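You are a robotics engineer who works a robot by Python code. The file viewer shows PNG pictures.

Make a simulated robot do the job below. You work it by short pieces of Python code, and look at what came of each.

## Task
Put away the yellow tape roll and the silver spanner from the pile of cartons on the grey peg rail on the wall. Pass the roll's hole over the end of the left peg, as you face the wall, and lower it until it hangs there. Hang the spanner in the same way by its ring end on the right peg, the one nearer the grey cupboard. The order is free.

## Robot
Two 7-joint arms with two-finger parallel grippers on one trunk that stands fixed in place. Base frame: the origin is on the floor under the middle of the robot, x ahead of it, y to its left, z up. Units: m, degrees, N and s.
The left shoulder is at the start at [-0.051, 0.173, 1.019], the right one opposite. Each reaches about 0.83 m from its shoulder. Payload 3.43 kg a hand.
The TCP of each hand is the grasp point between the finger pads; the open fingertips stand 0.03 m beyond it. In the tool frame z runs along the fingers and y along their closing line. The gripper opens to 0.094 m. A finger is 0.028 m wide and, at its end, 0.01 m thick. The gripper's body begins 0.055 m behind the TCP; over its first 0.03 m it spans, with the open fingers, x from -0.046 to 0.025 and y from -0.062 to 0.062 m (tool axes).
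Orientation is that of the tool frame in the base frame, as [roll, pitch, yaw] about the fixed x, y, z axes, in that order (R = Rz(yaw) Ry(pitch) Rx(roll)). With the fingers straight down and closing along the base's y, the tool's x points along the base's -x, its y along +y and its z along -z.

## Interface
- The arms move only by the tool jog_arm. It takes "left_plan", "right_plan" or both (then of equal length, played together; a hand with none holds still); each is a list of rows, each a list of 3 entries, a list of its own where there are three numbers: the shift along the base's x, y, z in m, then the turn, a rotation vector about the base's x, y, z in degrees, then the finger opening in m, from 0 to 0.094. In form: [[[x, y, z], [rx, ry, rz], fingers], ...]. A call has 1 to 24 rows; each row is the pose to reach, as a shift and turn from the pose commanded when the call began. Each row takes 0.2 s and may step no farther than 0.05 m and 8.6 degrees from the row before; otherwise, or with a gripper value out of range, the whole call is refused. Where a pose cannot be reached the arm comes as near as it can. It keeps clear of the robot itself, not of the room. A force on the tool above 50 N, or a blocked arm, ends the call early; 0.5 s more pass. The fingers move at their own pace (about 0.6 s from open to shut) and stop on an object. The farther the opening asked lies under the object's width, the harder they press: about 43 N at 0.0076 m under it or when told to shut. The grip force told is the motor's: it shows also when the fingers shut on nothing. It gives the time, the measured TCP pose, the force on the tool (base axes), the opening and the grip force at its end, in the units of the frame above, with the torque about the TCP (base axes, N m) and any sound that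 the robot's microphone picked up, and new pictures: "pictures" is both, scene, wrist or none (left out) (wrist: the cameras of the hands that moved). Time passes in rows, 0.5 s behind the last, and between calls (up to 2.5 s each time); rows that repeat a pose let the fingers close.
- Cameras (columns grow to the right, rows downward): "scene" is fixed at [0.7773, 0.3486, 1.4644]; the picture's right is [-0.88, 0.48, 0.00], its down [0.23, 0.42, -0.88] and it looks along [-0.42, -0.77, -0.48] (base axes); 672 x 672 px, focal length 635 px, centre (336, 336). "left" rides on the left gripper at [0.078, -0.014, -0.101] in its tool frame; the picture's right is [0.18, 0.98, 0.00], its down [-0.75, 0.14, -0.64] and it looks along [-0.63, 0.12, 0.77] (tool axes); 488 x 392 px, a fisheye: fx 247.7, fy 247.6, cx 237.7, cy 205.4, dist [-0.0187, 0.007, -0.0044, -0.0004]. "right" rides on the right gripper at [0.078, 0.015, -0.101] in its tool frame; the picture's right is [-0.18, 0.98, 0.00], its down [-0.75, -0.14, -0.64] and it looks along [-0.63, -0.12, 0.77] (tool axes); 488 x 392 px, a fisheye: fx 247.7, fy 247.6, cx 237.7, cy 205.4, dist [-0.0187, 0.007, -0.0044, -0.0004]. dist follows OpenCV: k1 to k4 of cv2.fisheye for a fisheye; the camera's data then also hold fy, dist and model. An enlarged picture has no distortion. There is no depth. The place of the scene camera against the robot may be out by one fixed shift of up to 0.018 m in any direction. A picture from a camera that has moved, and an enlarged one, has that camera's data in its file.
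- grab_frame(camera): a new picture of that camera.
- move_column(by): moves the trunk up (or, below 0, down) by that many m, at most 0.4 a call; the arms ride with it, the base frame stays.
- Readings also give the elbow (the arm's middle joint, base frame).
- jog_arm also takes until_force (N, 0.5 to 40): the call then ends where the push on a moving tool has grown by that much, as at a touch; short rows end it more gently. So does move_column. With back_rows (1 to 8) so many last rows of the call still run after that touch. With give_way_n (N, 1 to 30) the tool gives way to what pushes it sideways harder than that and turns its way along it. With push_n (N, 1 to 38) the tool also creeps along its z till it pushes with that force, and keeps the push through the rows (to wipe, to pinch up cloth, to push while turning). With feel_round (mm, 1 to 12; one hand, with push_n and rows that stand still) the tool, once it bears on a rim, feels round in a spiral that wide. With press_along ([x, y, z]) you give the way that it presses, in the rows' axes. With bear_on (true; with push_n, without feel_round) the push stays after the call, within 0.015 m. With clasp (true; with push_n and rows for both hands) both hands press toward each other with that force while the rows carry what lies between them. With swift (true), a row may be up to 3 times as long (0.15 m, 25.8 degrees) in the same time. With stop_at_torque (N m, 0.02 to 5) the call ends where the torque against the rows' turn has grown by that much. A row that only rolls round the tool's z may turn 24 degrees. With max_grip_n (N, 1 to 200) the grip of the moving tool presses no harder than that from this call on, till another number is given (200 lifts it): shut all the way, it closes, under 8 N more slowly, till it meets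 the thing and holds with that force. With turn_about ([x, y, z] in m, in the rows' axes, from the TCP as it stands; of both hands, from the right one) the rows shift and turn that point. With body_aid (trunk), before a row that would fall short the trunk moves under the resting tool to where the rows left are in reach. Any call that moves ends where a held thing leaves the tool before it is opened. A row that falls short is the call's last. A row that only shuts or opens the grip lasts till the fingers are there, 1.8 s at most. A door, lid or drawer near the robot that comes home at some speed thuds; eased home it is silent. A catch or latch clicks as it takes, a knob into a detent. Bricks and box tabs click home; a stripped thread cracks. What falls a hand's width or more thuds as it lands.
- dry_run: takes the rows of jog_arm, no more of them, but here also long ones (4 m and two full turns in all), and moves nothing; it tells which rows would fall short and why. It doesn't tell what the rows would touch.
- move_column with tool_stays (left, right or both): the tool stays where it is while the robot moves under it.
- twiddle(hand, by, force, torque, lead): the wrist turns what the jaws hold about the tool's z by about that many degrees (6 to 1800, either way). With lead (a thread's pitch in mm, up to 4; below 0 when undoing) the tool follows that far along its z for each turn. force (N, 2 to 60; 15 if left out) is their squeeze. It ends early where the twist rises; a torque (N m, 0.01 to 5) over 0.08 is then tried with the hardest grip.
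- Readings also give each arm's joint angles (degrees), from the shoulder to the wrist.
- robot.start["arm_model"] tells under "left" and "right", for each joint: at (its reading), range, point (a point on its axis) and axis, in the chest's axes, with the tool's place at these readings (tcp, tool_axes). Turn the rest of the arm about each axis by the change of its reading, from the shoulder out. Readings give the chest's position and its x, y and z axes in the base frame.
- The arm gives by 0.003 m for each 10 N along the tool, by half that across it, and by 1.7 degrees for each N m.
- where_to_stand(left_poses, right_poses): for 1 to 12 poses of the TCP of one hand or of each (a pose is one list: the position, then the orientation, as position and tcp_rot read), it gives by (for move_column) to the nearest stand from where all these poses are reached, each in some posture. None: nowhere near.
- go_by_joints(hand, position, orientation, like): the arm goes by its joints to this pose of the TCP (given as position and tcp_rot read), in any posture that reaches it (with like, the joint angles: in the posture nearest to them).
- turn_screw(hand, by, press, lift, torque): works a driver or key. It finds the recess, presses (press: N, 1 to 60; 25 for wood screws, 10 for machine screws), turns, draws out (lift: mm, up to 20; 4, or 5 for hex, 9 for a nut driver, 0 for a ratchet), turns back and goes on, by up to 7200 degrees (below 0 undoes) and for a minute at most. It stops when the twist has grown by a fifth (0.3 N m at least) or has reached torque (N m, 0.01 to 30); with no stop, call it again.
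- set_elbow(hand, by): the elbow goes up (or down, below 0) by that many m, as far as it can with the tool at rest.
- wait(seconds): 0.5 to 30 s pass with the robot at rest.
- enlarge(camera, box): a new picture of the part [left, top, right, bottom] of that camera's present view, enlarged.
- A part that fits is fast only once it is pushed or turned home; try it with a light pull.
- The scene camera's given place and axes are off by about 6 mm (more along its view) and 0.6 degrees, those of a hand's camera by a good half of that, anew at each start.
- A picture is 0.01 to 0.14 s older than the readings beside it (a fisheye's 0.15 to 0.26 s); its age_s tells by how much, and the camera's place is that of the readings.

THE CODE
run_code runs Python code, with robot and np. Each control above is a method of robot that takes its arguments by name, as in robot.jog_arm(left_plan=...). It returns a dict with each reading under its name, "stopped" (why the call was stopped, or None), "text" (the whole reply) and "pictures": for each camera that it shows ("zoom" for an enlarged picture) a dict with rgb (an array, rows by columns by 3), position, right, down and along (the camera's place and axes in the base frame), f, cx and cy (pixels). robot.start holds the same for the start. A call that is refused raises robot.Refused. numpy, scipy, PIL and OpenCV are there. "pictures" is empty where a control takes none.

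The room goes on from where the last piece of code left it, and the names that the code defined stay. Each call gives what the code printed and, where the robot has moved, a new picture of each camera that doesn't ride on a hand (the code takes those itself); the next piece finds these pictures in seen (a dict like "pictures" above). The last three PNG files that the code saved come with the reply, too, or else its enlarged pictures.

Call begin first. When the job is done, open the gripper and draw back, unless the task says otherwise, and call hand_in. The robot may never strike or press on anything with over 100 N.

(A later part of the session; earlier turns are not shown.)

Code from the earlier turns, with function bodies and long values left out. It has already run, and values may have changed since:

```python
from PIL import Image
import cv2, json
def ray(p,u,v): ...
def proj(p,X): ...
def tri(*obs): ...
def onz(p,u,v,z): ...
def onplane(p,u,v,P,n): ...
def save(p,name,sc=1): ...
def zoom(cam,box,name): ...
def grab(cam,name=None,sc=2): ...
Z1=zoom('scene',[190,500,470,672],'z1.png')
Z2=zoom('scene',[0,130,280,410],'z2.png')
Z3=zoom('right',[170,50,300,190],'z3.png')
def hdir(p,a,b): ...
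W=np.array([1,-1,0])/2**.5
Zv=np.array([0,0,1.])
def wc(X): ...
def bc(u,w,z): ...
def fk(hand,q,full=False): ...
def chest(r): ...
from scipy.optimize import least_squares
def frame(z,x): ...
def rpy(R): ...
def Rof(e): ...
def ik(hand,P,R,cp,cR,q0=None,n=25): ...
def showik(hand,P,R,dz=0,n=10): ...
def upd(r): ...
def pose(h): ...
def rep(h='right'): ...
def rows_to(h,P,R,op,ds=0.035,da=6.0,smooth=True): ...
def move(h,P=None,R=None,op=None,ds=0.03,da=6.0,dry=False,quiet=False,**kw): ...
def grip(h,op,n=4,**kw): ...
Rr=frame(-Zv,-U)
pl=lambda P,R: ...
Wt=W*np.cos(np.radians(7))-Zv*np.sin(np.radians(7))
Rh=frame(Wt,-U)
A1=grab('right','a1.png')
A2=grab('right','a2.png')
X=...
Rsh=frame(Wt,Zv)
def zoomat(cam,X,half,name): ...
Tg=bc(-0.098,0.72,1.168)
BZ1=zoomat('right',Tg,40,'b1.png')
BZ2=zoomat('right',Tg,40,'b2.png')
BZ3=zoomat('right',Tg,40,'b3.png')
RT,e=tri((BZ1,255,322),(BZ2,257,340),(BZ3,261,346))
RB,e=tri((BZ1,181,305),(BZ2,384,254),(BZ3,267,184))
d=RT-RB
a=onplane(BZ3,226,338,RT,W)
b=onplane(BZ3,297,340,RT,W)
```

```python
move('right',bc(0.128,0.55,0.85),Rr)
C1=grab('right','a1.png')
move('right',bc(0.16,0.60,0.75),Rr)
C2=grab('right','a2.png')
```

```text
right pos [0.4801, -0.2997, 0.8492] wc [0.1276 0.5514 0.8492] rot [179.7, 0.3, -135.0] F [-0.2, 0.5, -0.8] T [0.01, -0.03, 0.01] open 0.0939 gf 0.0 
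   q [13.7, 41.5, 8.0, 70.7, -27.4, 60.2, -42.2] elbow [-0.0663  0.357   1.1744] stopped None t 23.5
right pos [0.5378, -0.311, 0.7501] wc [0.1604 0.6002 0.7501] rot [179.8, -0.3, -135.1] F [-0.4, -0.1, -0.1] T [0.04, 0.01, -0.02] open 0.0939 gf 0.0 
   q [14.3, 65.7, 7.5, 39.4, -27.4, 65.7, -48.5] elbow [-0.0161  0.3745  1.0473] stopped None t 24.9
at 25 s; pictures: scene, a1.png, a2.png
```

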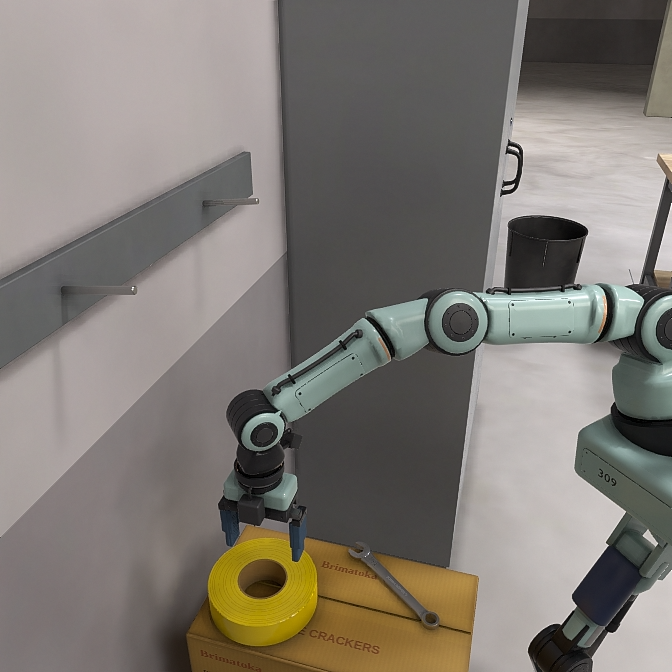

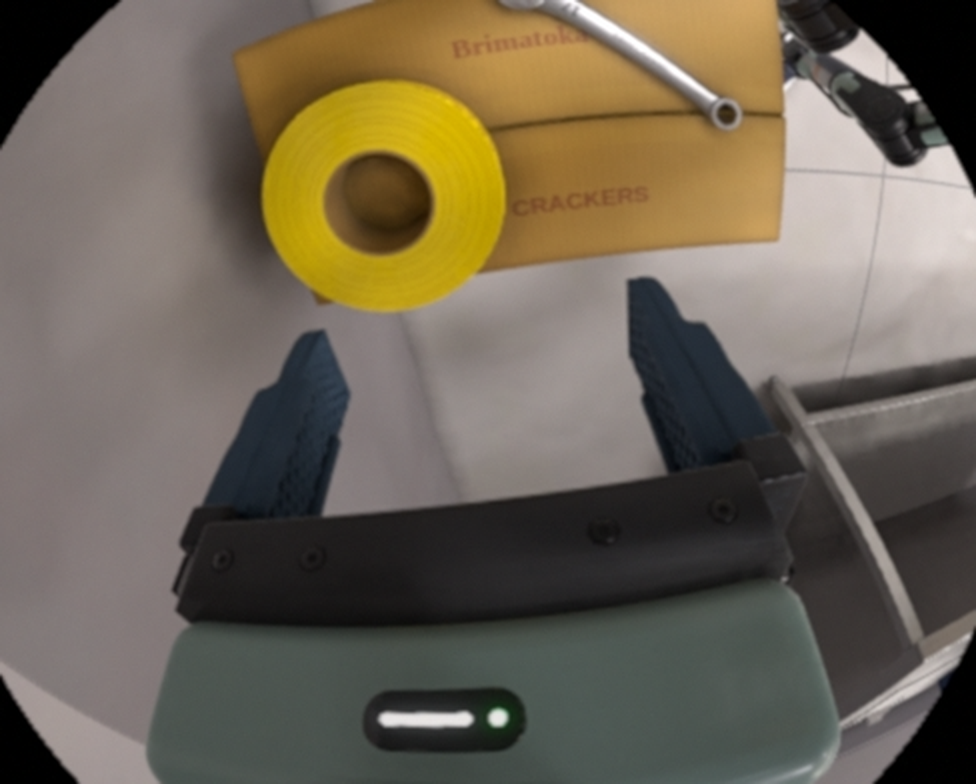

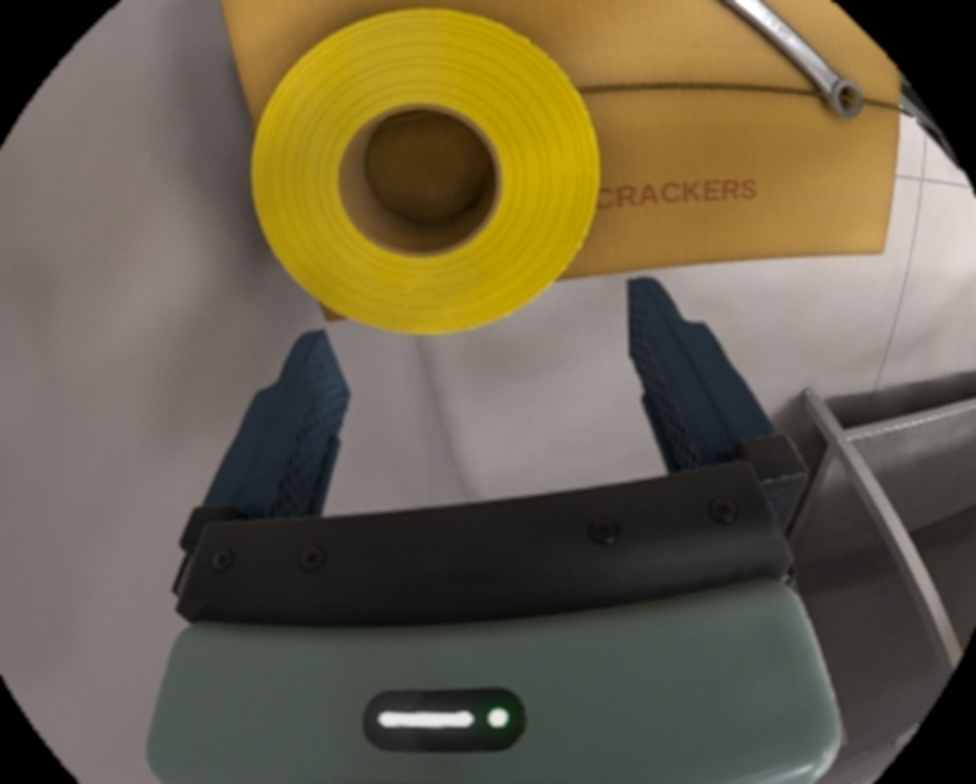

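```python
def ymask(p):
    hsv=cv2.cvtColor(p['rgb'],cv2.COLOR_RGB2HSV)
    return ((hsv[...,0]>=22)&(hsv[...,0]<=35)&(hsv[...,1]>190)).astype(np.uint8)
def yconts(p):
    m=cv2.morphologyEx(ymask(p),cv2.MORPH_OPEN,np.ones((3,3)))
    cs,h=cv2.findContours(m,cv2.RETR_CCOMP,cv2.CHAIN_APPROX_NONE)
    cs=sorted(cs,key=cv2.contourArea,reverse=True)
    return cs[0][:,0]+0.5,cs[1][:,0]+0.5
data=[(p,)+yconts(p) for p in (C1,C2)]
def res(x):
    out=[]
    for p,o,i in data:
        out+= [np.hypot(*(onz(p,*q,x[2])[:2]-x[:2]))-x[3] for q in i[::3]]
    p,o,i=data[1]
    out+=[np.hypot(*(onz(p,*q,x[2])[:2]-x[:2]))-x[4] for q in o[::5]]
    return out
o=least_squares(res,[0.53,-0.35,0.62,0.04,0.09]);print(o.x,np.std(o.fun),wc(o.x[:3]))
RC=o.x[:3]
for nm,a,b,c in [('corner',(779,240),(884,252),None),('ring',(726,113),(846,97),(577,545)),('corner2',(318,303),(327,321),None)]:
    X,e=tri((C1,a[0]/2,a[1]/2),(C2,b[0]/2,b[1]/2));print(nm,X,wc(X),e)
print(tri((C1,726/2,113/2),(C2,846/2,97/2),(Z3,324,177)))
im=C2['rgb'].copy()
for q in np.r_[data[1][1],data[1][2]]: im[int(q[1]),int(q[0])]=[255,0,0]
Image.fromarray(im).resize((976,784)).save('a1.png')
```

```text
[ 0.537  -0.3452  0.5999  0.0427  0.0906] 0.0009553176728585264 [0.1356 0.6238 0.5999]
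corner [ 0.3563 -0.0353  0.5513] [0.227  0.277  0.5513] [0.0006, 0.0006]
ring [ 0.3152 -0.1683  0.5608] [0.1039 0.3419 0.5608] [0.0007, 0.0007]
corner2 [ 0.6553 -0.3482  0.571 ] [0.2171 0.7096 0.571 ] [0.0016, 0.0016]
(array([ 0.3192, -0.1735,  0.5705]), [0.0017, 0.0015, 0.0006])
at 25 s; pictures: a1.png
```

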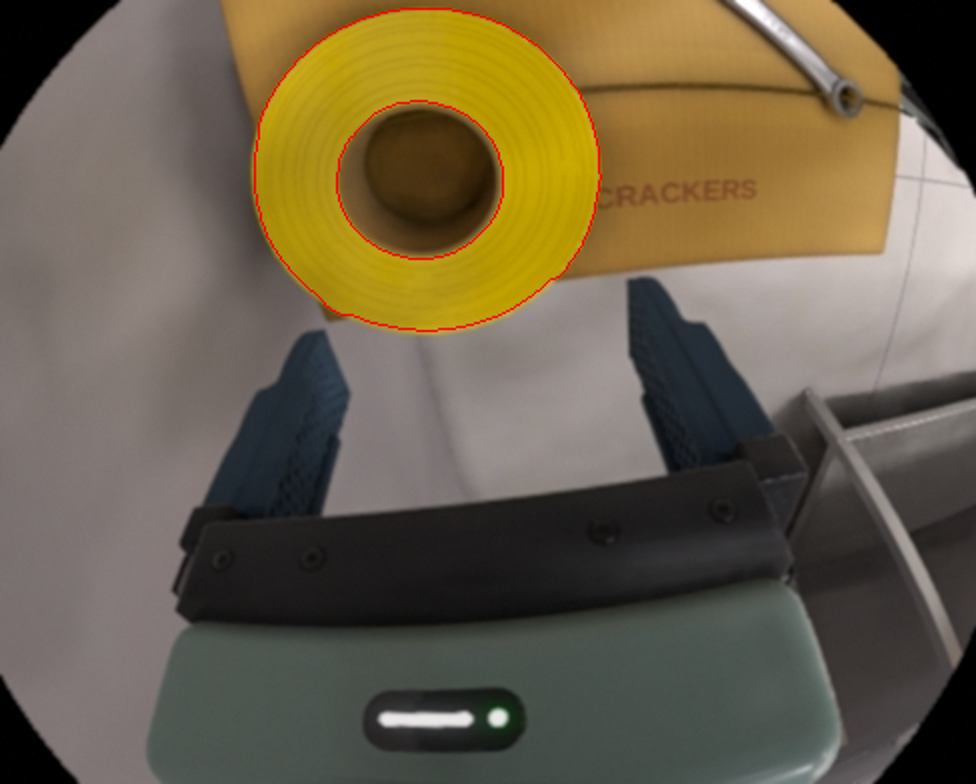

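```python
T=onz(Z1,160,562,0.61);print(T);print('bottom',onplane(Z1,165,609,T,np.array([0.33,0.94,0])))
r=upd(robot.move_column(by=-0.13,tool_stays='right'));rep();rep('left');print(r['chest position'],r['trunk travel left (down, up)'])
move('right',bc(0.135,0.56,0.68),Rr)
C3=grab('right','a1.png')
data=[(p,)+yconts(p) for p in (C1,C2,C3)]
o=least_squares(res,[0.53,-0.35,0.62,0.04,0.09]);print(o.x,np.std(o.fun),wc(o.x[:3]))
```

```text
[ 0.5761 -0.2738  0.61  ]
bottom [ 0.5756 -0.2737  0.5635]
right pos [0.5382, -0.3109, 0.7503] wc [0.1607 0.6004 0.7503] rot [-179.9, -0.2, -135.3] F [-0.2, -0.5, -0.2] T [0.0, 0.0, 0.0] open 0.0939 gf 0.0 
   q [10.2, 69.6, 10.2, 15.4, -28.1, 82.7, -53.7] elbow [-0.0003  0.3478  0.963 ] stopped None t 26.7
left pos [0.2966, 0.163, 1.1829] wc [0.325  0.0945 1.1829] rot [-179.9, 0.0, -180.0] F [0.0, 0.0, -0.1] T [0.02, -0.03, -0.01] open 0.0938 gf 0.1 
   q [-54.7, 7.4, -28.2, 63.1, -19.9, 109.3, 18.1] elbow [ 0.1935 -0.141   1.2577] stopped None t 26.7
[-0.1012, 0.0005, 0.964] [-0.236, 0.099]
right pos [0.4909, -0.2988, 0.6793] wc [0.1358 0.5584 0.6793] rot [-179.8, -0.1, -134.8] F [-0.8, 0.2, -0.1] T [0.02, 0.02, 0.0] open 0.0939 gf 0.0 
   q [14.7, 56.8, 8.1, 56.5, -29.7, 56.4, -43.6] elbow [-0.0437  0.3635  1.022 ] stopped None t 28.1
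Traceback (most recent call last):
  File "code14", line 6, in <module>
    data=[(p,)+yconts(p) for p in (C1,C2,C3)]
               ~~~~~~^^^
  File "code13", line 9, in yconts
    return cs[0][:,0]+0.5,cs[1][:,0]+0.5
                          ~~^^^
IndexError: list index out of range
at 28 s; pictures: scene, a1.png
```

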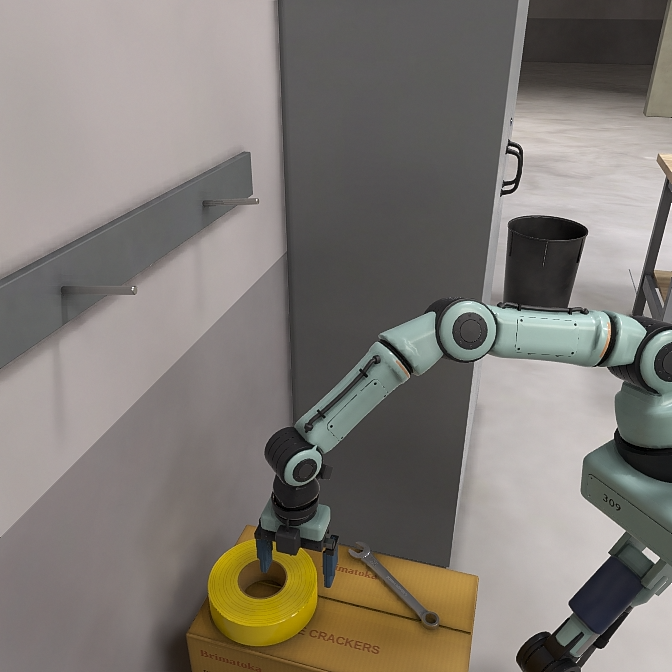

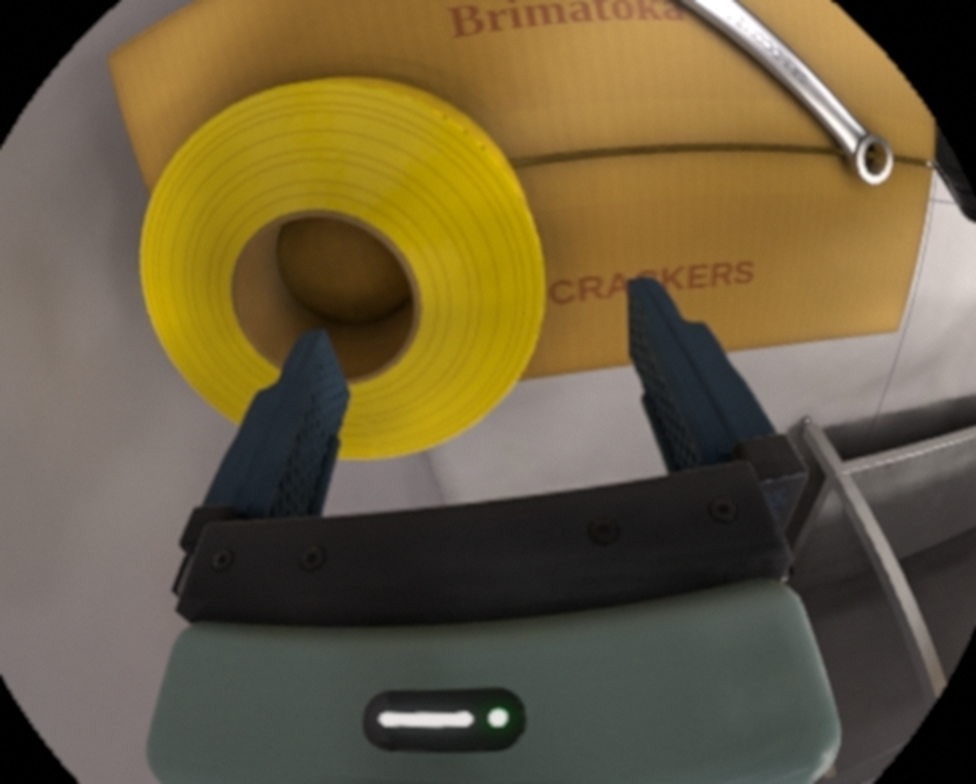

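```python
i3=np.array([(231,295),(420,300),(315,209),(260,230),(385,236),(400,357),(250,350)])/2
o3=np.array([(141,260),(545,280),(370,459),(480,425),(180,375),(190,140)])/2
def res(x):
    out=[]
    for p,o_,i in data[:2]:
        out+= [0.3*(np.hypot(*(onz(p,*q,x[2])[:2]-x[:2]))-x[3]) for q in i[::3]]
    out+=[0.3*(np.hypot(*(onz(C2,*q,x[2])[:2]-x[:2]))-x[4]) for q in data[1][1][::5]]
    out+=[2*(np.hypot(*(onz(C3,*q,x[2])[:2]-x[:2]))-x[3]) for q in i3]
    out+=[2*(np.hypot(*(onz(C3,*q,x[2])[:2]-x[:2]))-x[4]) for q in o3]
    return out
o=least_squares(res,[0.53,-0.35,0.62,0.04,0.09]);print(o.x,np.std(o.fun),wc(o.x[:3]));RC=o.x[:3]
b3=np.array([(277,255),(300,305),(350,323),(395,312)])/2
o2=least_squares(lambda z:[np.hypot(*(onz(C3,*q,z[0])[:2]-RC[:2]))-0.038 for q in b3],[0.55]);print('bottom',o2.x,o2.fun)
for nm,ob in [('corner',[(C1,779/2,240/2),(C2,884/2,252/2),(C3,898/2,330/2)]),('ring',[(C1,726/2,113/2),(C2,846/2,97/2),(C3,874/2,161/2)]),('c3',[(C1,234/2,55/2),(C3,108/2,61/2)])]:
    print(nm,tri(*ob))
move('right',bc(0.1356,0.5598,0.59),Rr,dry=True)
```

```text
[ 0.5358 -0.3446  0.6044  0.0415  0.0892] 0.0005948070107785202 [0.1352 0.6226 0.6044]
bottom [0.5536] [ 0.0001  0.001  -0.0009 -0.0005]
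corner (array([ 0.3549, -0.0344,  0.5501]), [0.0017, 0.0006, 0.0022])
ring (array([ 0.3166, -0.1706,  0.5659]), [0.0007, 0.0014, 0.0011])
c3 (array([ 0.4949, -0.514 ,  0.5598]), [0.0013, 0.0013])
every row is in reach
at 28 s; pictures: scene
```

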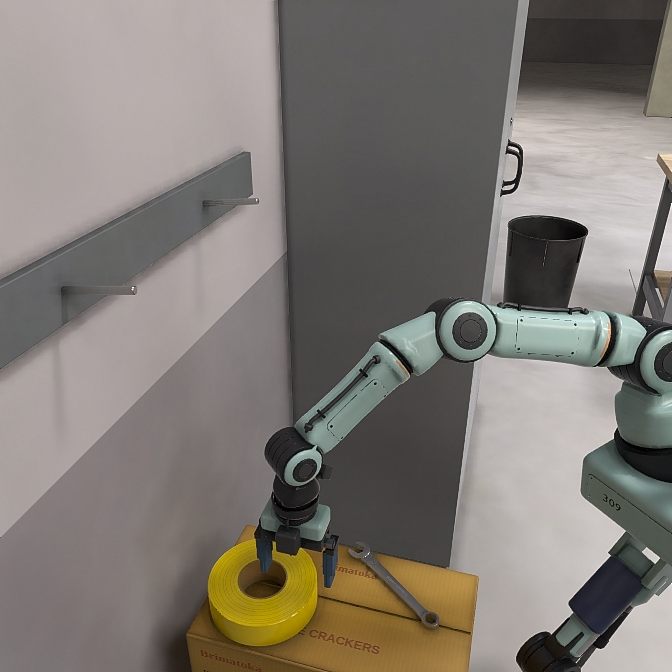

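```python
move('right',bc(0.1352,0.5603,0.645),Rr,op=0.085)
move('right',bc(0.1352,0.5603,0.594),Rr,ds=0.006,until_force=6)
C4=grab('right','a1.png')
zoom('scene',[180,480,380,672],'z1.png');
```

```text
right pos [0.4911, -0.3027, 0.6462] wc [0.1332 0.5613 0.6462] rot [179.9, 0.1, -135.1] F [0.5, -0.2, -0.2] T [-0.04, 0.02, 0.03] open 0.0852 gf 0.1 
   q [15.7, 61.5, 7.9, 53.0, -29.6, 54.8, -44.3] elbow [-0.0401  0.3697  0.9972] stopped None t 29.2
right pos [0.492, -0.3012, 0.6423] wc [0.1349 0.5609 0.6423] rot [-179.9, 0.0, -135.1] F [-0.2, 0.7, -0.4] T [0.01, 0.0, -0.02] open 0.0852 gf 0.0 
   q [15.6, 62.2, 7.7, 52.2, -29.7, 54.6, -44.3] elbow [-0.0396  0.3666  0.9964] stopped stopped in row 3 (right hand): the force on the tool changed by as much as was asked; the commanded pose now lies on the row's line, as far along as the tool got t 30.5
clock: 30.5
left_position: [0.2964, 0.1631, 1.1826]
left_tcp_rot: [-179.9, 0.0, -180.0]
left_ft_force: [0.1, -0.6, -0.1]
left_torque: [0.01, -0.03, -0.02]
left_opening: 0.0938
left_gripper_force: 0.1
left_joint angles: [-54.7, 7.3, -28.2, 63.2, -19.9, 109.3, 18.2]
left_elbow: [0.0355, 0.2346, 1.2576]
right_position: [0.492, -0.3012, 0.6423]
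right_tcp_rot: [-179.9, 0.0, -135.1]
right_ft_force: [-0.2, 0.7, -0.4]
right_torque: [0.01, 0.0, -0.02]
right_opening: 0.0852
right_gripper_force: 0.0
right_joint angles: [15.6, 62.2, 7.7, 52.2, -29.7, 54.6, -44.3]
right_elbow: [0.2312, -0.2872, 0.9964]
right joints allow a turn about the tool's z of: [240.0, -140.0]
trunk travel left (down, up): [-0.237, 0.099]
chest position: [-0.1014, 0.0006, 0.9639]
chest axes: [[0.9856, 0.0, -0.1693], [0.0, 1.0, -0.0001], [0.1693, 0.0001, 0.9856]]
stopped in row 3 (right hand): the force on the tool changed by as much as was asked; the commanded pose now lies on the row's line, as far along as the tool got
at 31 s; pictures: scene, a1.png, z1.png
```

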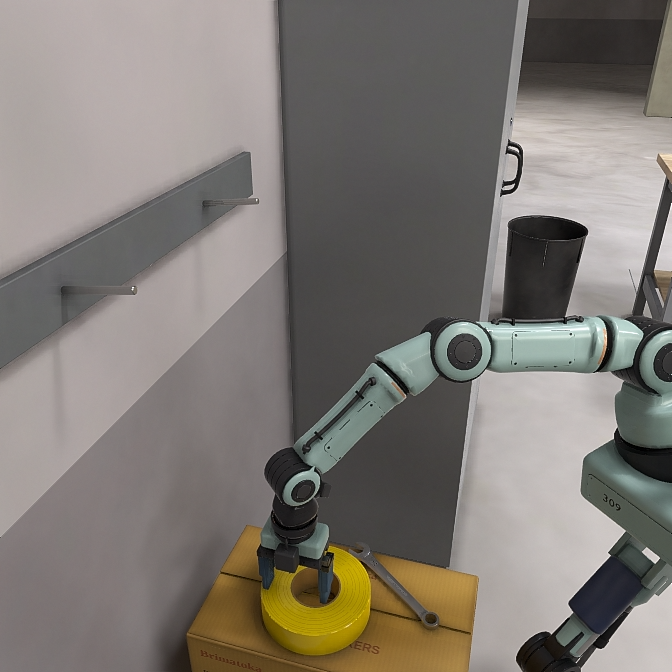

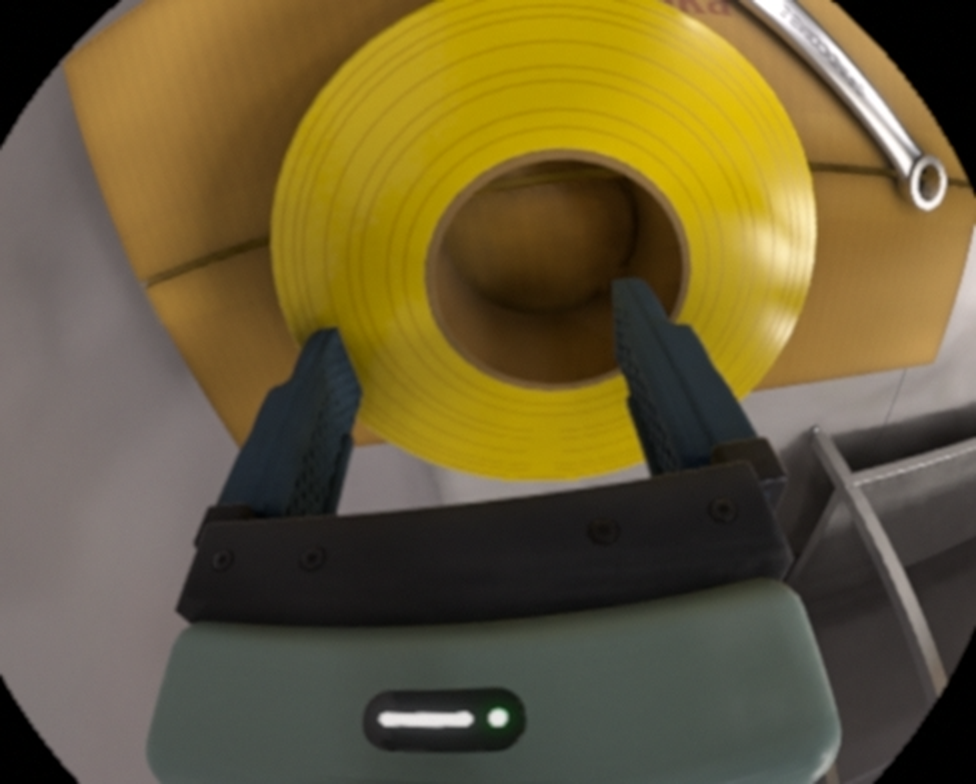

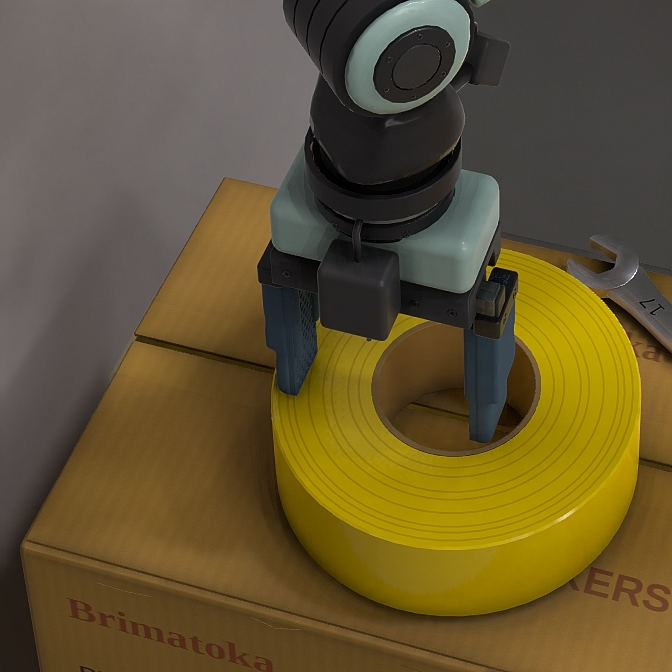

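```python
P,_=pose('right')
move('right',P+[0,0,0.11],Rr,ds=0.02)
D1=grab('right','a1.png')
move('right',bc(0.16,0.49,0.72),Rr)
D2=grab('right','a2.png')
ZS=zoom('scene',[200,472,400,672],'z1.png')
```

```text
right pos [0.4919, -0.2995, 0.7506] wc [0.136  0.5596 0.7506] rot [179.9, 0.1, -135.1] F [-0.5, -0.1, 0.8] T [0.03, -0.02, -0.01] open 0.0852 gf 0.0 
   q [13.2, 49.5, 8.6, 57.5, -27.8, 62.8, -44.2] elbow [-0.0526  0.3527  1.0656] stopped None t 32.2
right pos [0.4585, -0.2353, 0.7198] wc [0.1578 0.4906 0.7198] rot [179.9, 0.0, -135.3] F [0.4, -0.6, -0.5] T [-0.01, -0.01, 0.02] open 0.0852 gf 0.0 
   q [7.7, 46.1, 6.1, 75.2, -30.6, 51.2, -32.7] elbow [-0.0443  0.3371  1.0849] stopped None t 33.2
at 33 s; pictures: scene, a1.png, a2.png, z1.png
```

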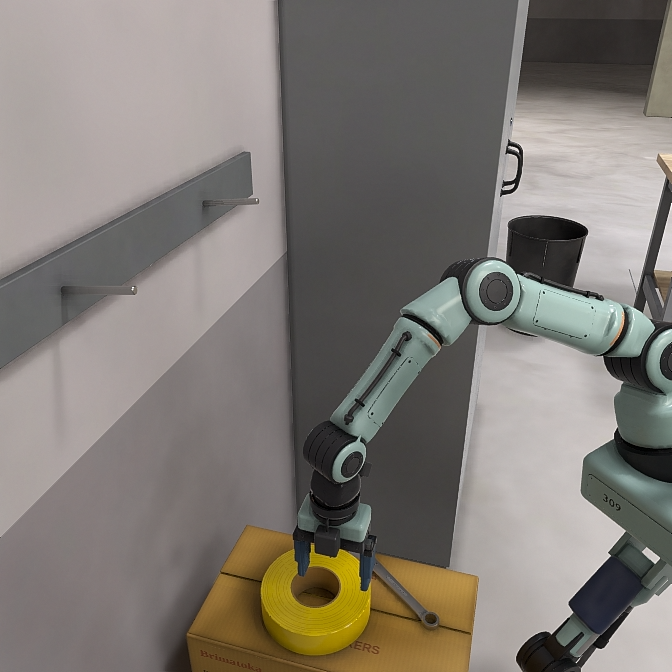

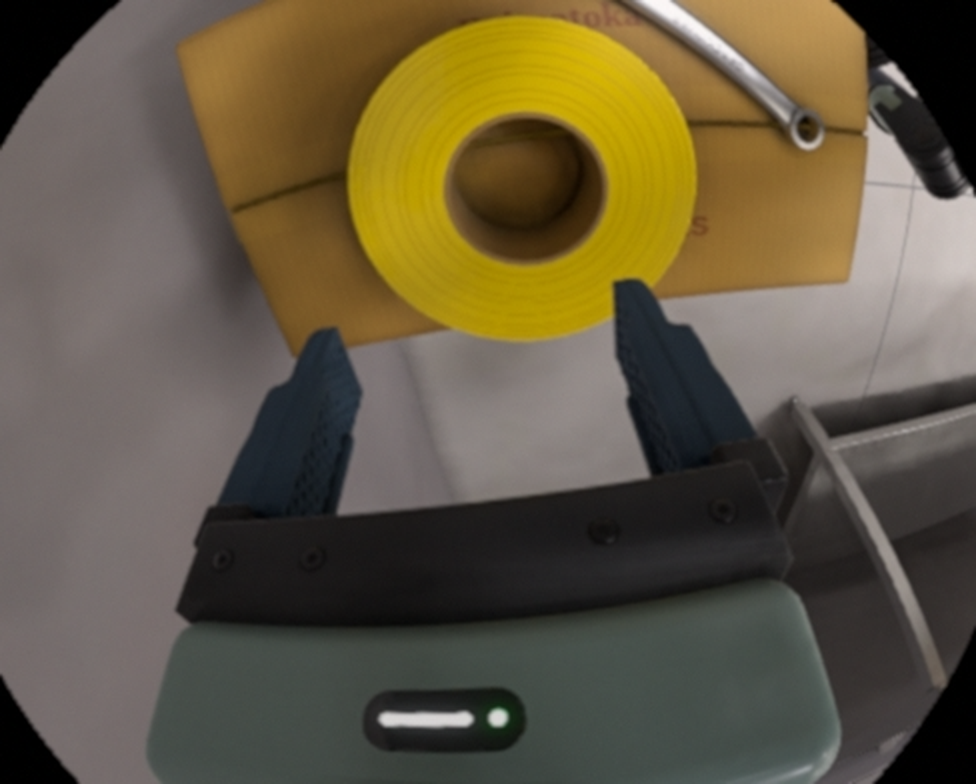

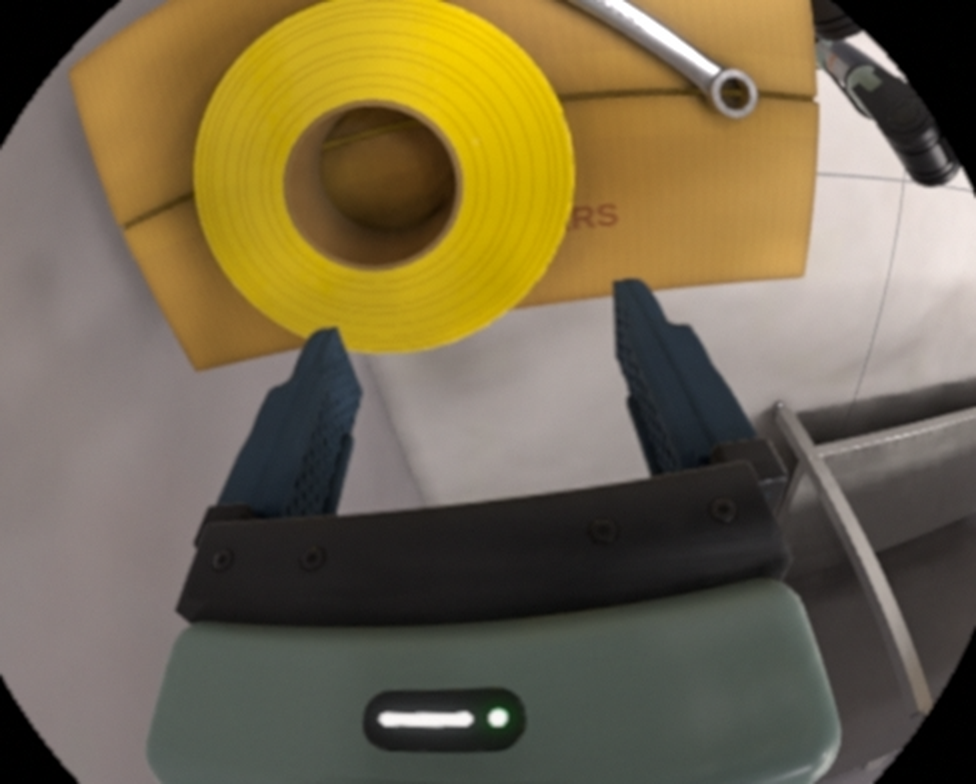

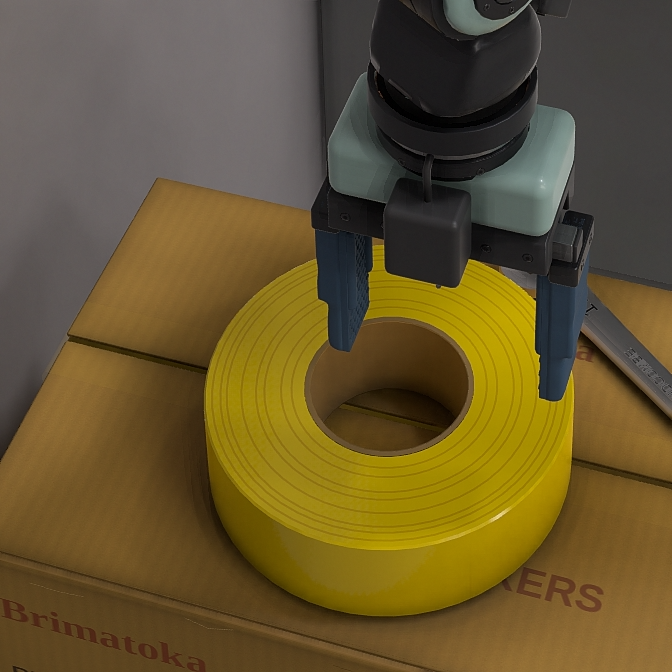

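```python
dd=[(p,)+yconts(p) for p in (D1,D2)]
def res(x):
    out=[]
    for p,o_,i in dd:
        out+= [np.hypot(*(onz(p,*q,x[2])[:2]-x[:2]))-x[3] for q in i[::3]]
    return out
o=least_squares(res,[0.48,-0.29,0.61,0.04]);print(o.x,np.std(o.fun),wc(o.x[:3]));RC=o.x[:3]
for p,o_,i in dd:
    for z in (0.604,0.612):
        pts=np.array([onz(p,*q,z)[:2] for q in i]);f=least_squares(lambda x:np.hypot(*(pts-x[:2]).T)-x[2],[0.48,-0.29,0.04]);print(z,wc([f.x[0],f.x[1],z]),f.x[2])
print(np.median([np.hypot(*(onz(D1,*q,RC[2])[:2]-RC[:2])) for q in dd[0][1]]))
print(tri((D1,806/2,129/2),(D2,733/2,93/2),(C3,874/2,161/2)))
```

```text
[ 0.4659 -0.2883  0.605   0.0421] 0.00044275692251328266 [0.1256 0.5333 0.605 ]
0.604 [0.1263 0.5333 0.604 ] 0.04230331761619571
0.612 [0.1241 0.5338 0.612 ] 0.040934278211146494
0.604 [0.1254 0.5335 0.604 ] 0.042164852143629285
0.612 [0.1238 0.5314 0.612 ] 0.04061181891544976
0.09026479008208534
(array([ 0.3175, -0.1708,  0.5683]), [0.0008, 0.0006, 0.0011])
at 33 s; pictures: none, as the robot has not moved
```

```python
G=bc(0.125,0.471,0.596)
move('right',G+[0,0,0.057],Rr,ds=0.02)
D3=grab('right','a1.png')
im=D3['rgb'].copy();im=cv2.resize(im,None,fx=2,fy=2)
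for t in np.linspace(0,6.28,60):
    for rr in (0.042,0.09):
        q=proj(D3,RC+[rr*np.cos(t),rr*np.sin(t),0])*2;cv2.circle(im,(int(q[0]),int(q[1])),1,(255,0,0),-1)
Image.fromarray(im).save('a1.png')
```

```text
right pos [0.4208, -0.2445, 0.6531] wc [0.1247 0.4704 0.6531] rot [-179.9, 0.0, -134.7] F [0.3, -0.4, -0.5] T [-0.01, -0.01, -0.03] open 0.0852 gf 0.0 
   q [10.2, 48.8, 3.1, 84.0, -33.5, 38.9, -30.7] elbow [-0.047   0.3499  1.0717] stopped None t 34.6
at 35 s; pictures: scene, a1.png
```

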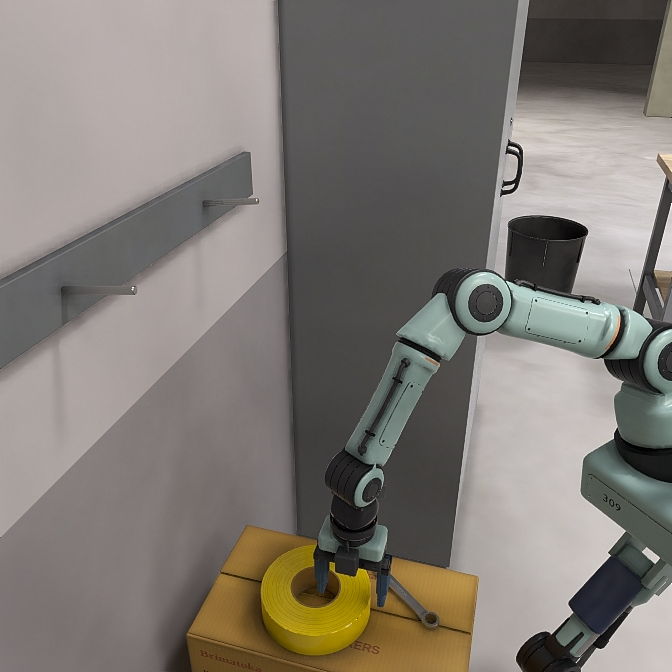

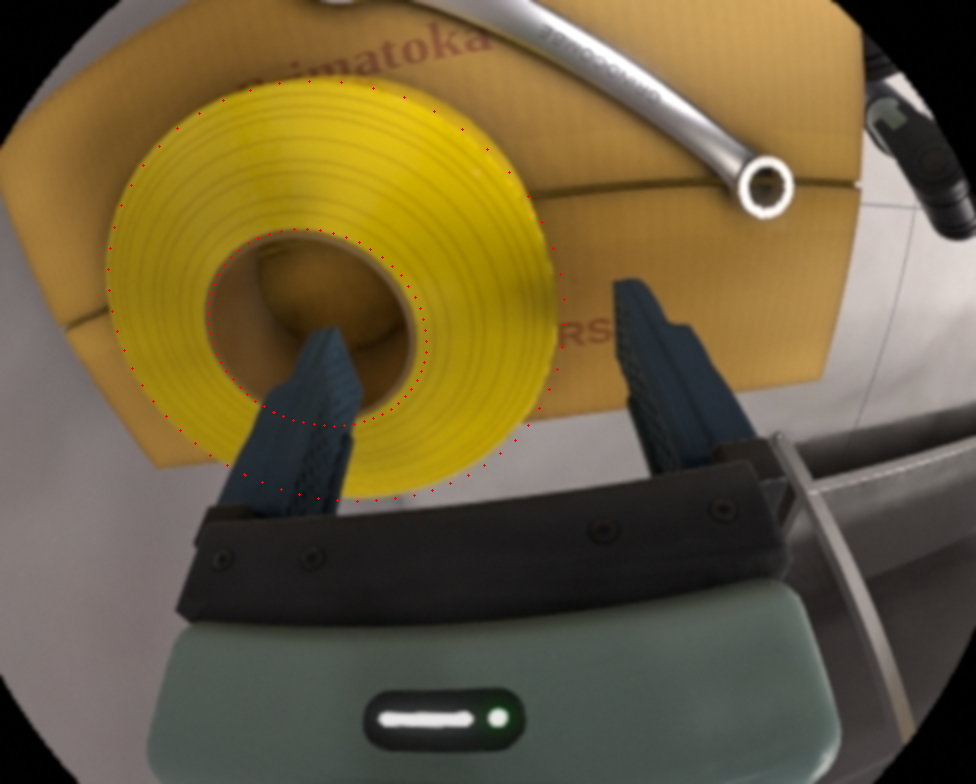

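```python
G=bc(0.125,0.4725,0.598)
r=move('right',G,Rr,ds=0.006,until_force=6)
D4=grab('right','a1.png')
ZS=zoom('scene',[230,472,430,672],'z1.png')
```

```text
right pos [0.424, -0.2464, 0.599] wc [0.1256 0.474  0.599 ] rot [-179.9, 0.0, -134.7] F [0.0, 0.7, 1.1] T [0.02, 0.01, 0.0] open 0.0852 gf 0.2 
   q [11.3, 56.5, 1.9, 79.1, -34.3, 35.5, -30.8] elbow [-0.0324  0.3565  1.0303] stopped None t 37.3
at 37 s; pictures: scene, a1.png, z1.png
```

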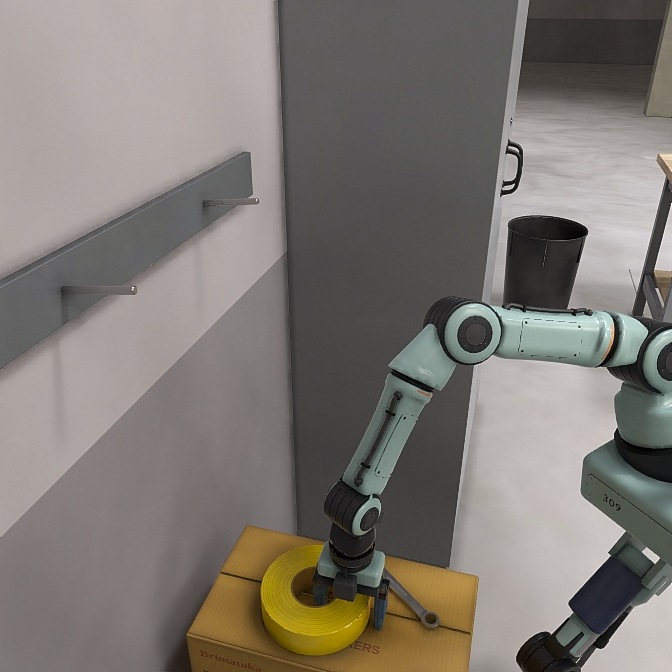

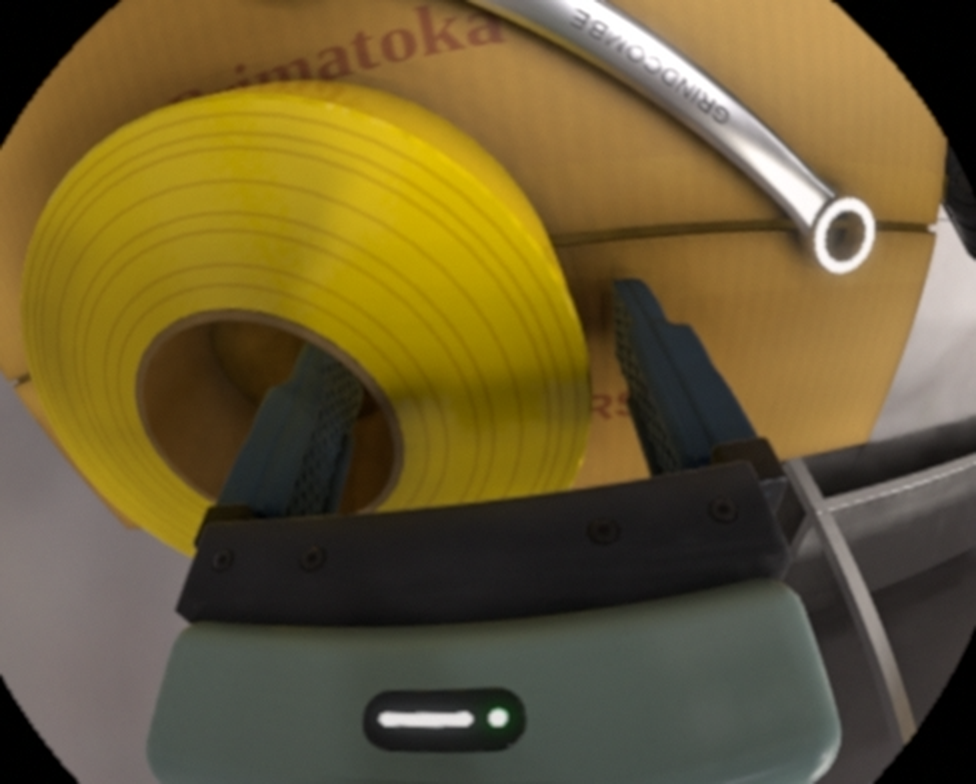

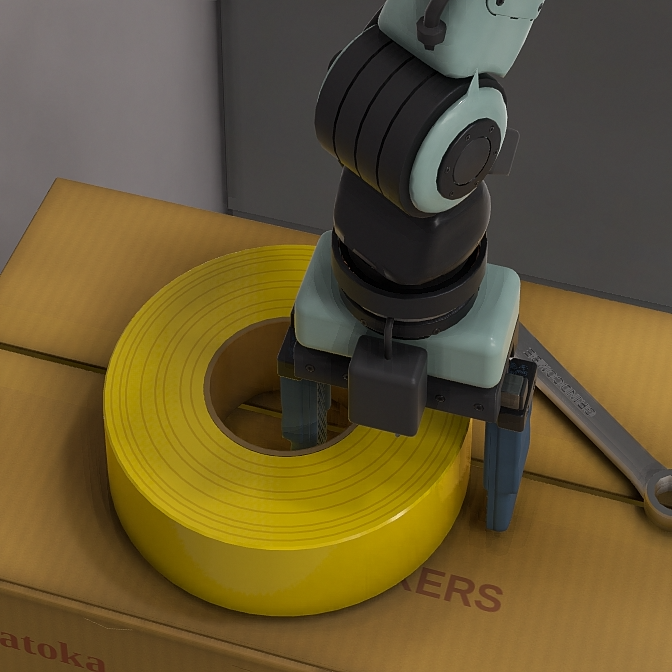

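```python
r=move('right',bc(0.125,0.473,0.595),Rr,ds=0.003,until_force=5)
grip('right',0.062,n=2)
grip('right',0.0,n=4)
P,R_=pose('right');Pg=P.copy()
move('right',P+[0,0,0.03],R_,ds=0.006)
r=upd(robot.wait(seconds=1));rep()
D5=grab('right','a1.png')
ZS=zoom('scene',[230,472,430,672],'z1.png')
```

```text
right pos [0.4232, -0.245, 0.5956] wc [0.126  0.4725 0.5956] rot [-180.0, 0.0, -135.1] F [0.1, 0.1, -0.1] T [0.0, -0.02, 0.04] open 0.0852 gf 0.0 
   q [11.3, 57.0, 1.7, 79.0, -34.3, 35.1, -30.3] elbow [-0.0343  0.3569  1.0226] stopped None t 38.1
right pos [0.4231, -0.245, 0.5955] wc [0.1259 0.4724 0.5955] rot [-180.0, 0.0, -135.2] F [-0.2, 0.1, -0.3] T [0.01, -0.02, 0.04] open 0.0622 gf 0.1 
   q [11.3, 57.0, 1.6, 79.0, -34.3, 35.0, -30.3] elbow [-0.0343  0.3569  1.0226] stopped None t 38.9
right pos [0.4236, -0.2449, 0.5954] wc [0.1264 0.4727 0.5954] rot [179.9, -0.1, -135.2] F [-1.2, -1.5, 0.6] T [0.61, -0.38, -0.21] open 0.0561 gf 42.4 
   q [11.2, 57.1, 1.7, 78.7, -34.2, 35.4, -30.3] elbow [-0.0306  0.3587  1.0245] stopped None t 40.4
right pos [0.4221, -0.2451, 0.6245] wc [0.1252 0.4718 0.6245] rot [179.3, -0.1, -135.0] F [1.0, 0.3, -9.4] T [0.41, 0.39, 0.01] open 0.0558 gf 41.8 
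   q [10.9, 52.9, 2.5, 81.4, -33.3, 37.5, -30.9] elbow [-0.0413  0.3544  1.0466] stopped None t 42.2
right pos [0.422, -0.2457, 0.6245] wc [0.1247 0.4721 0.6245] rot [179.4, 0.0, -135.1] F [0.1, 0.3, -9.4] T [0.37, 0.4, -0.03] open 0.0558 gf 42.1 
   q [10.8, 52.8, 2.5, 81.6, -33.4, 37.4, -30.8] elbow [-0.0413  0.3544  1.0466] stopped None t 43.2
at 43 s; pictures: scene, a1.png, z1.png
```

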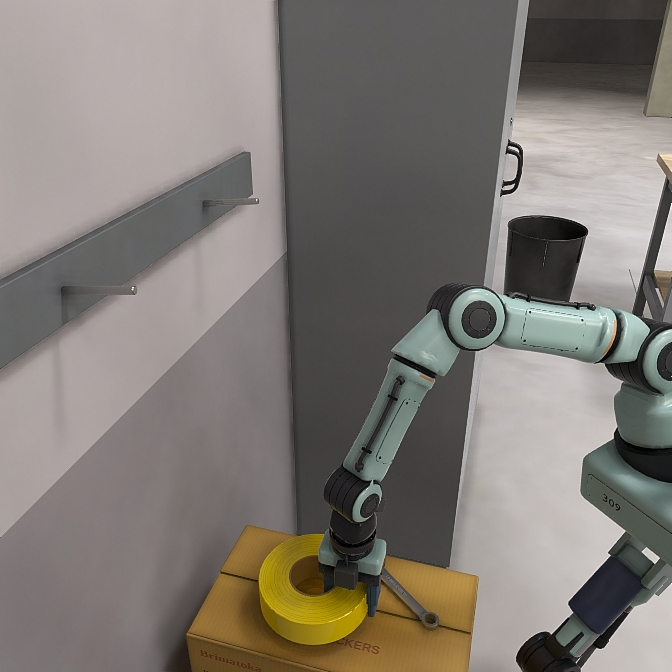

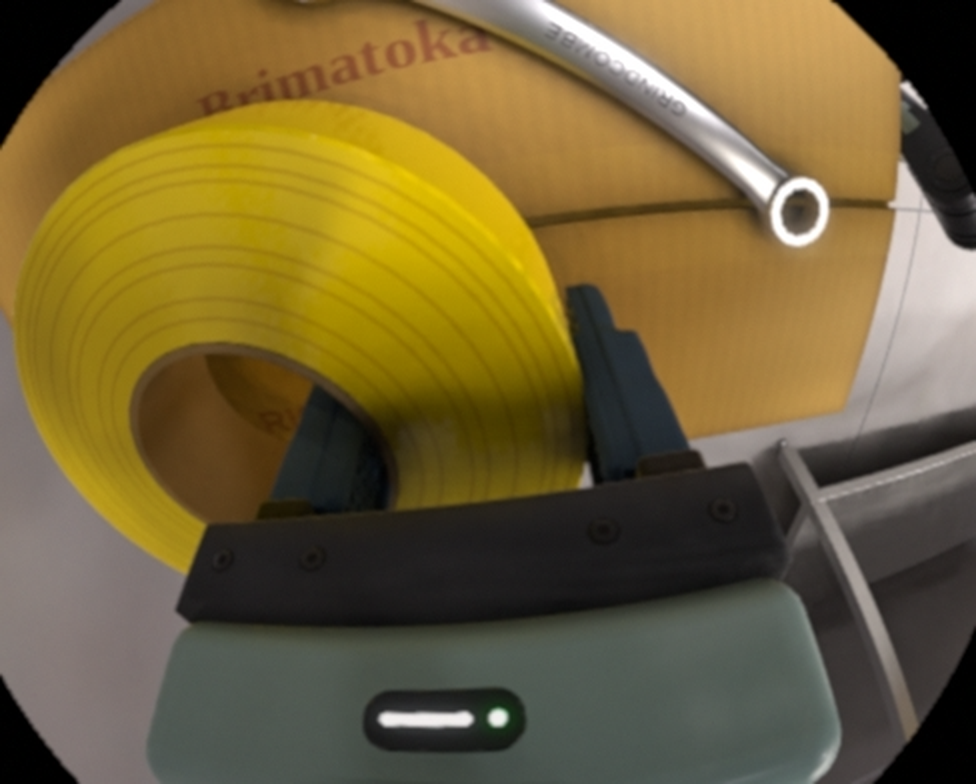

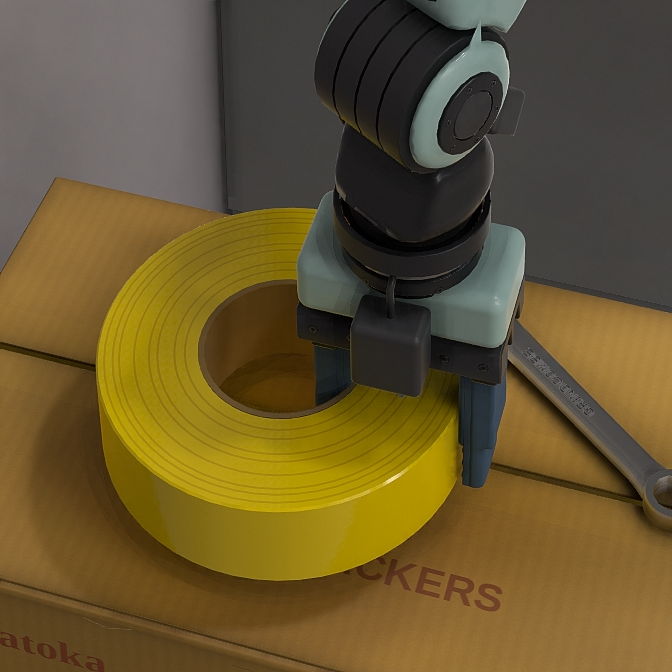

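```python
move('right',bc(0.125,0.472,0.82),Rr,ds=0.02)
r=upd(robot.move_column(by=0.06));rep();print(r['chest position'])
LT=bc(0.254,0.692,1.170)
def rollpose(zt,yt=-0.075): return LT-Rh@np.array([0,yt,zt])
print(wc(rollpose(0.10)),wc(rollpose(-0.038)))
move('right',rollpose(0.13),Rh,dry=True)
```

```text
right pos [0.4233, -0.2452, 0.8196] wc [0.1259 0.4727 0.8196] rot [-180.0, -0.2, -135.1] F [-0.3, -0.5, -9.8] T [0.4, 0.39, -0.01] open 0.0558 gf 42.1 
   q [8.5, 30.5, 9.7, 85.4, -29.7, 57.6, -32.5] elbow [-0.0858  0.3114  1.1589] stopped None t 45.8
right pos [0.4202, -0.2464, 0.8794] wc [0.1229 0.4714 0.8794] rot [-179.6, 0.1, -135.0] F [-0.7, -0.3, -8.0] T [0.41, 0.37, -0.04] open 0.0558 gf 41.7 
   q [5.4, 28.9, 3.3, 92.5, -27.1, 52.7, -33.4] elbow [-0.079   0.3161  1.2397] stopped None t 47.2
[-0.0806, -0.0004, 1.0239]
[0.254  0.5836 1.1077] [0.254  0.7206 1.0909]
every row is in reach
at 47 s; pictures: scene
```

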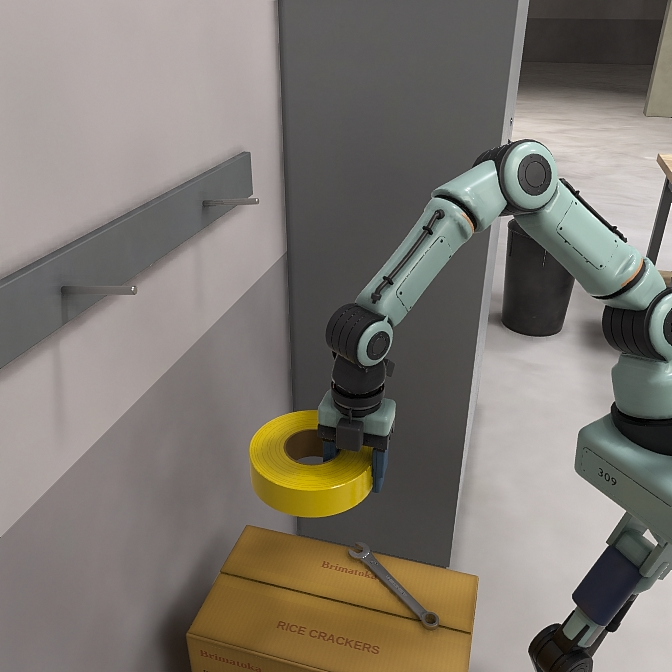

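```python
move('right',rollpose(0.13),Rh,ds=0.02,da=4)
E1=grab('right','a1.png')
move('right',rollpose(0.075),Rh,ds=0.012)
E2=grab('right','a2.png')
ZS=zoom('scene',[0,160,300,460],'z1.png')
```

```text
right pos [0.575, -0.2101, 1.1111] wc [0.258  0.5551 1.1111] rot [-97.2, -0.1, -135.2] F [0.0, -0.8, -8.3] T [0.14, 0.1, 0.01] open 0.0558 gf 42.5 
   q [-33.5, 36.4, -21.5, 84.9, -106.8, 64.9, 30.5] elbow [0.0172 0.2314 1.2574] stopped None t 52.0
right pos [0.6106, -0.2509, 1.1042] wc [0.2543 0.6092 1.1042] rot [-97.1, 0.0, -135.2] F [-0.2, 0.0, -9.9] T [0.09, 0.08, 0.0] open 0.0558 gf 42.4 
   q [-27.5, 39.8, -22.5, 76.8, -107.3, 58.2, 28.7] elbow [0.0199 0.2492 1.24  ] stopped None t 54.0
at 54 s; pictures: scene, a1.png, a2.png, z1.png
```

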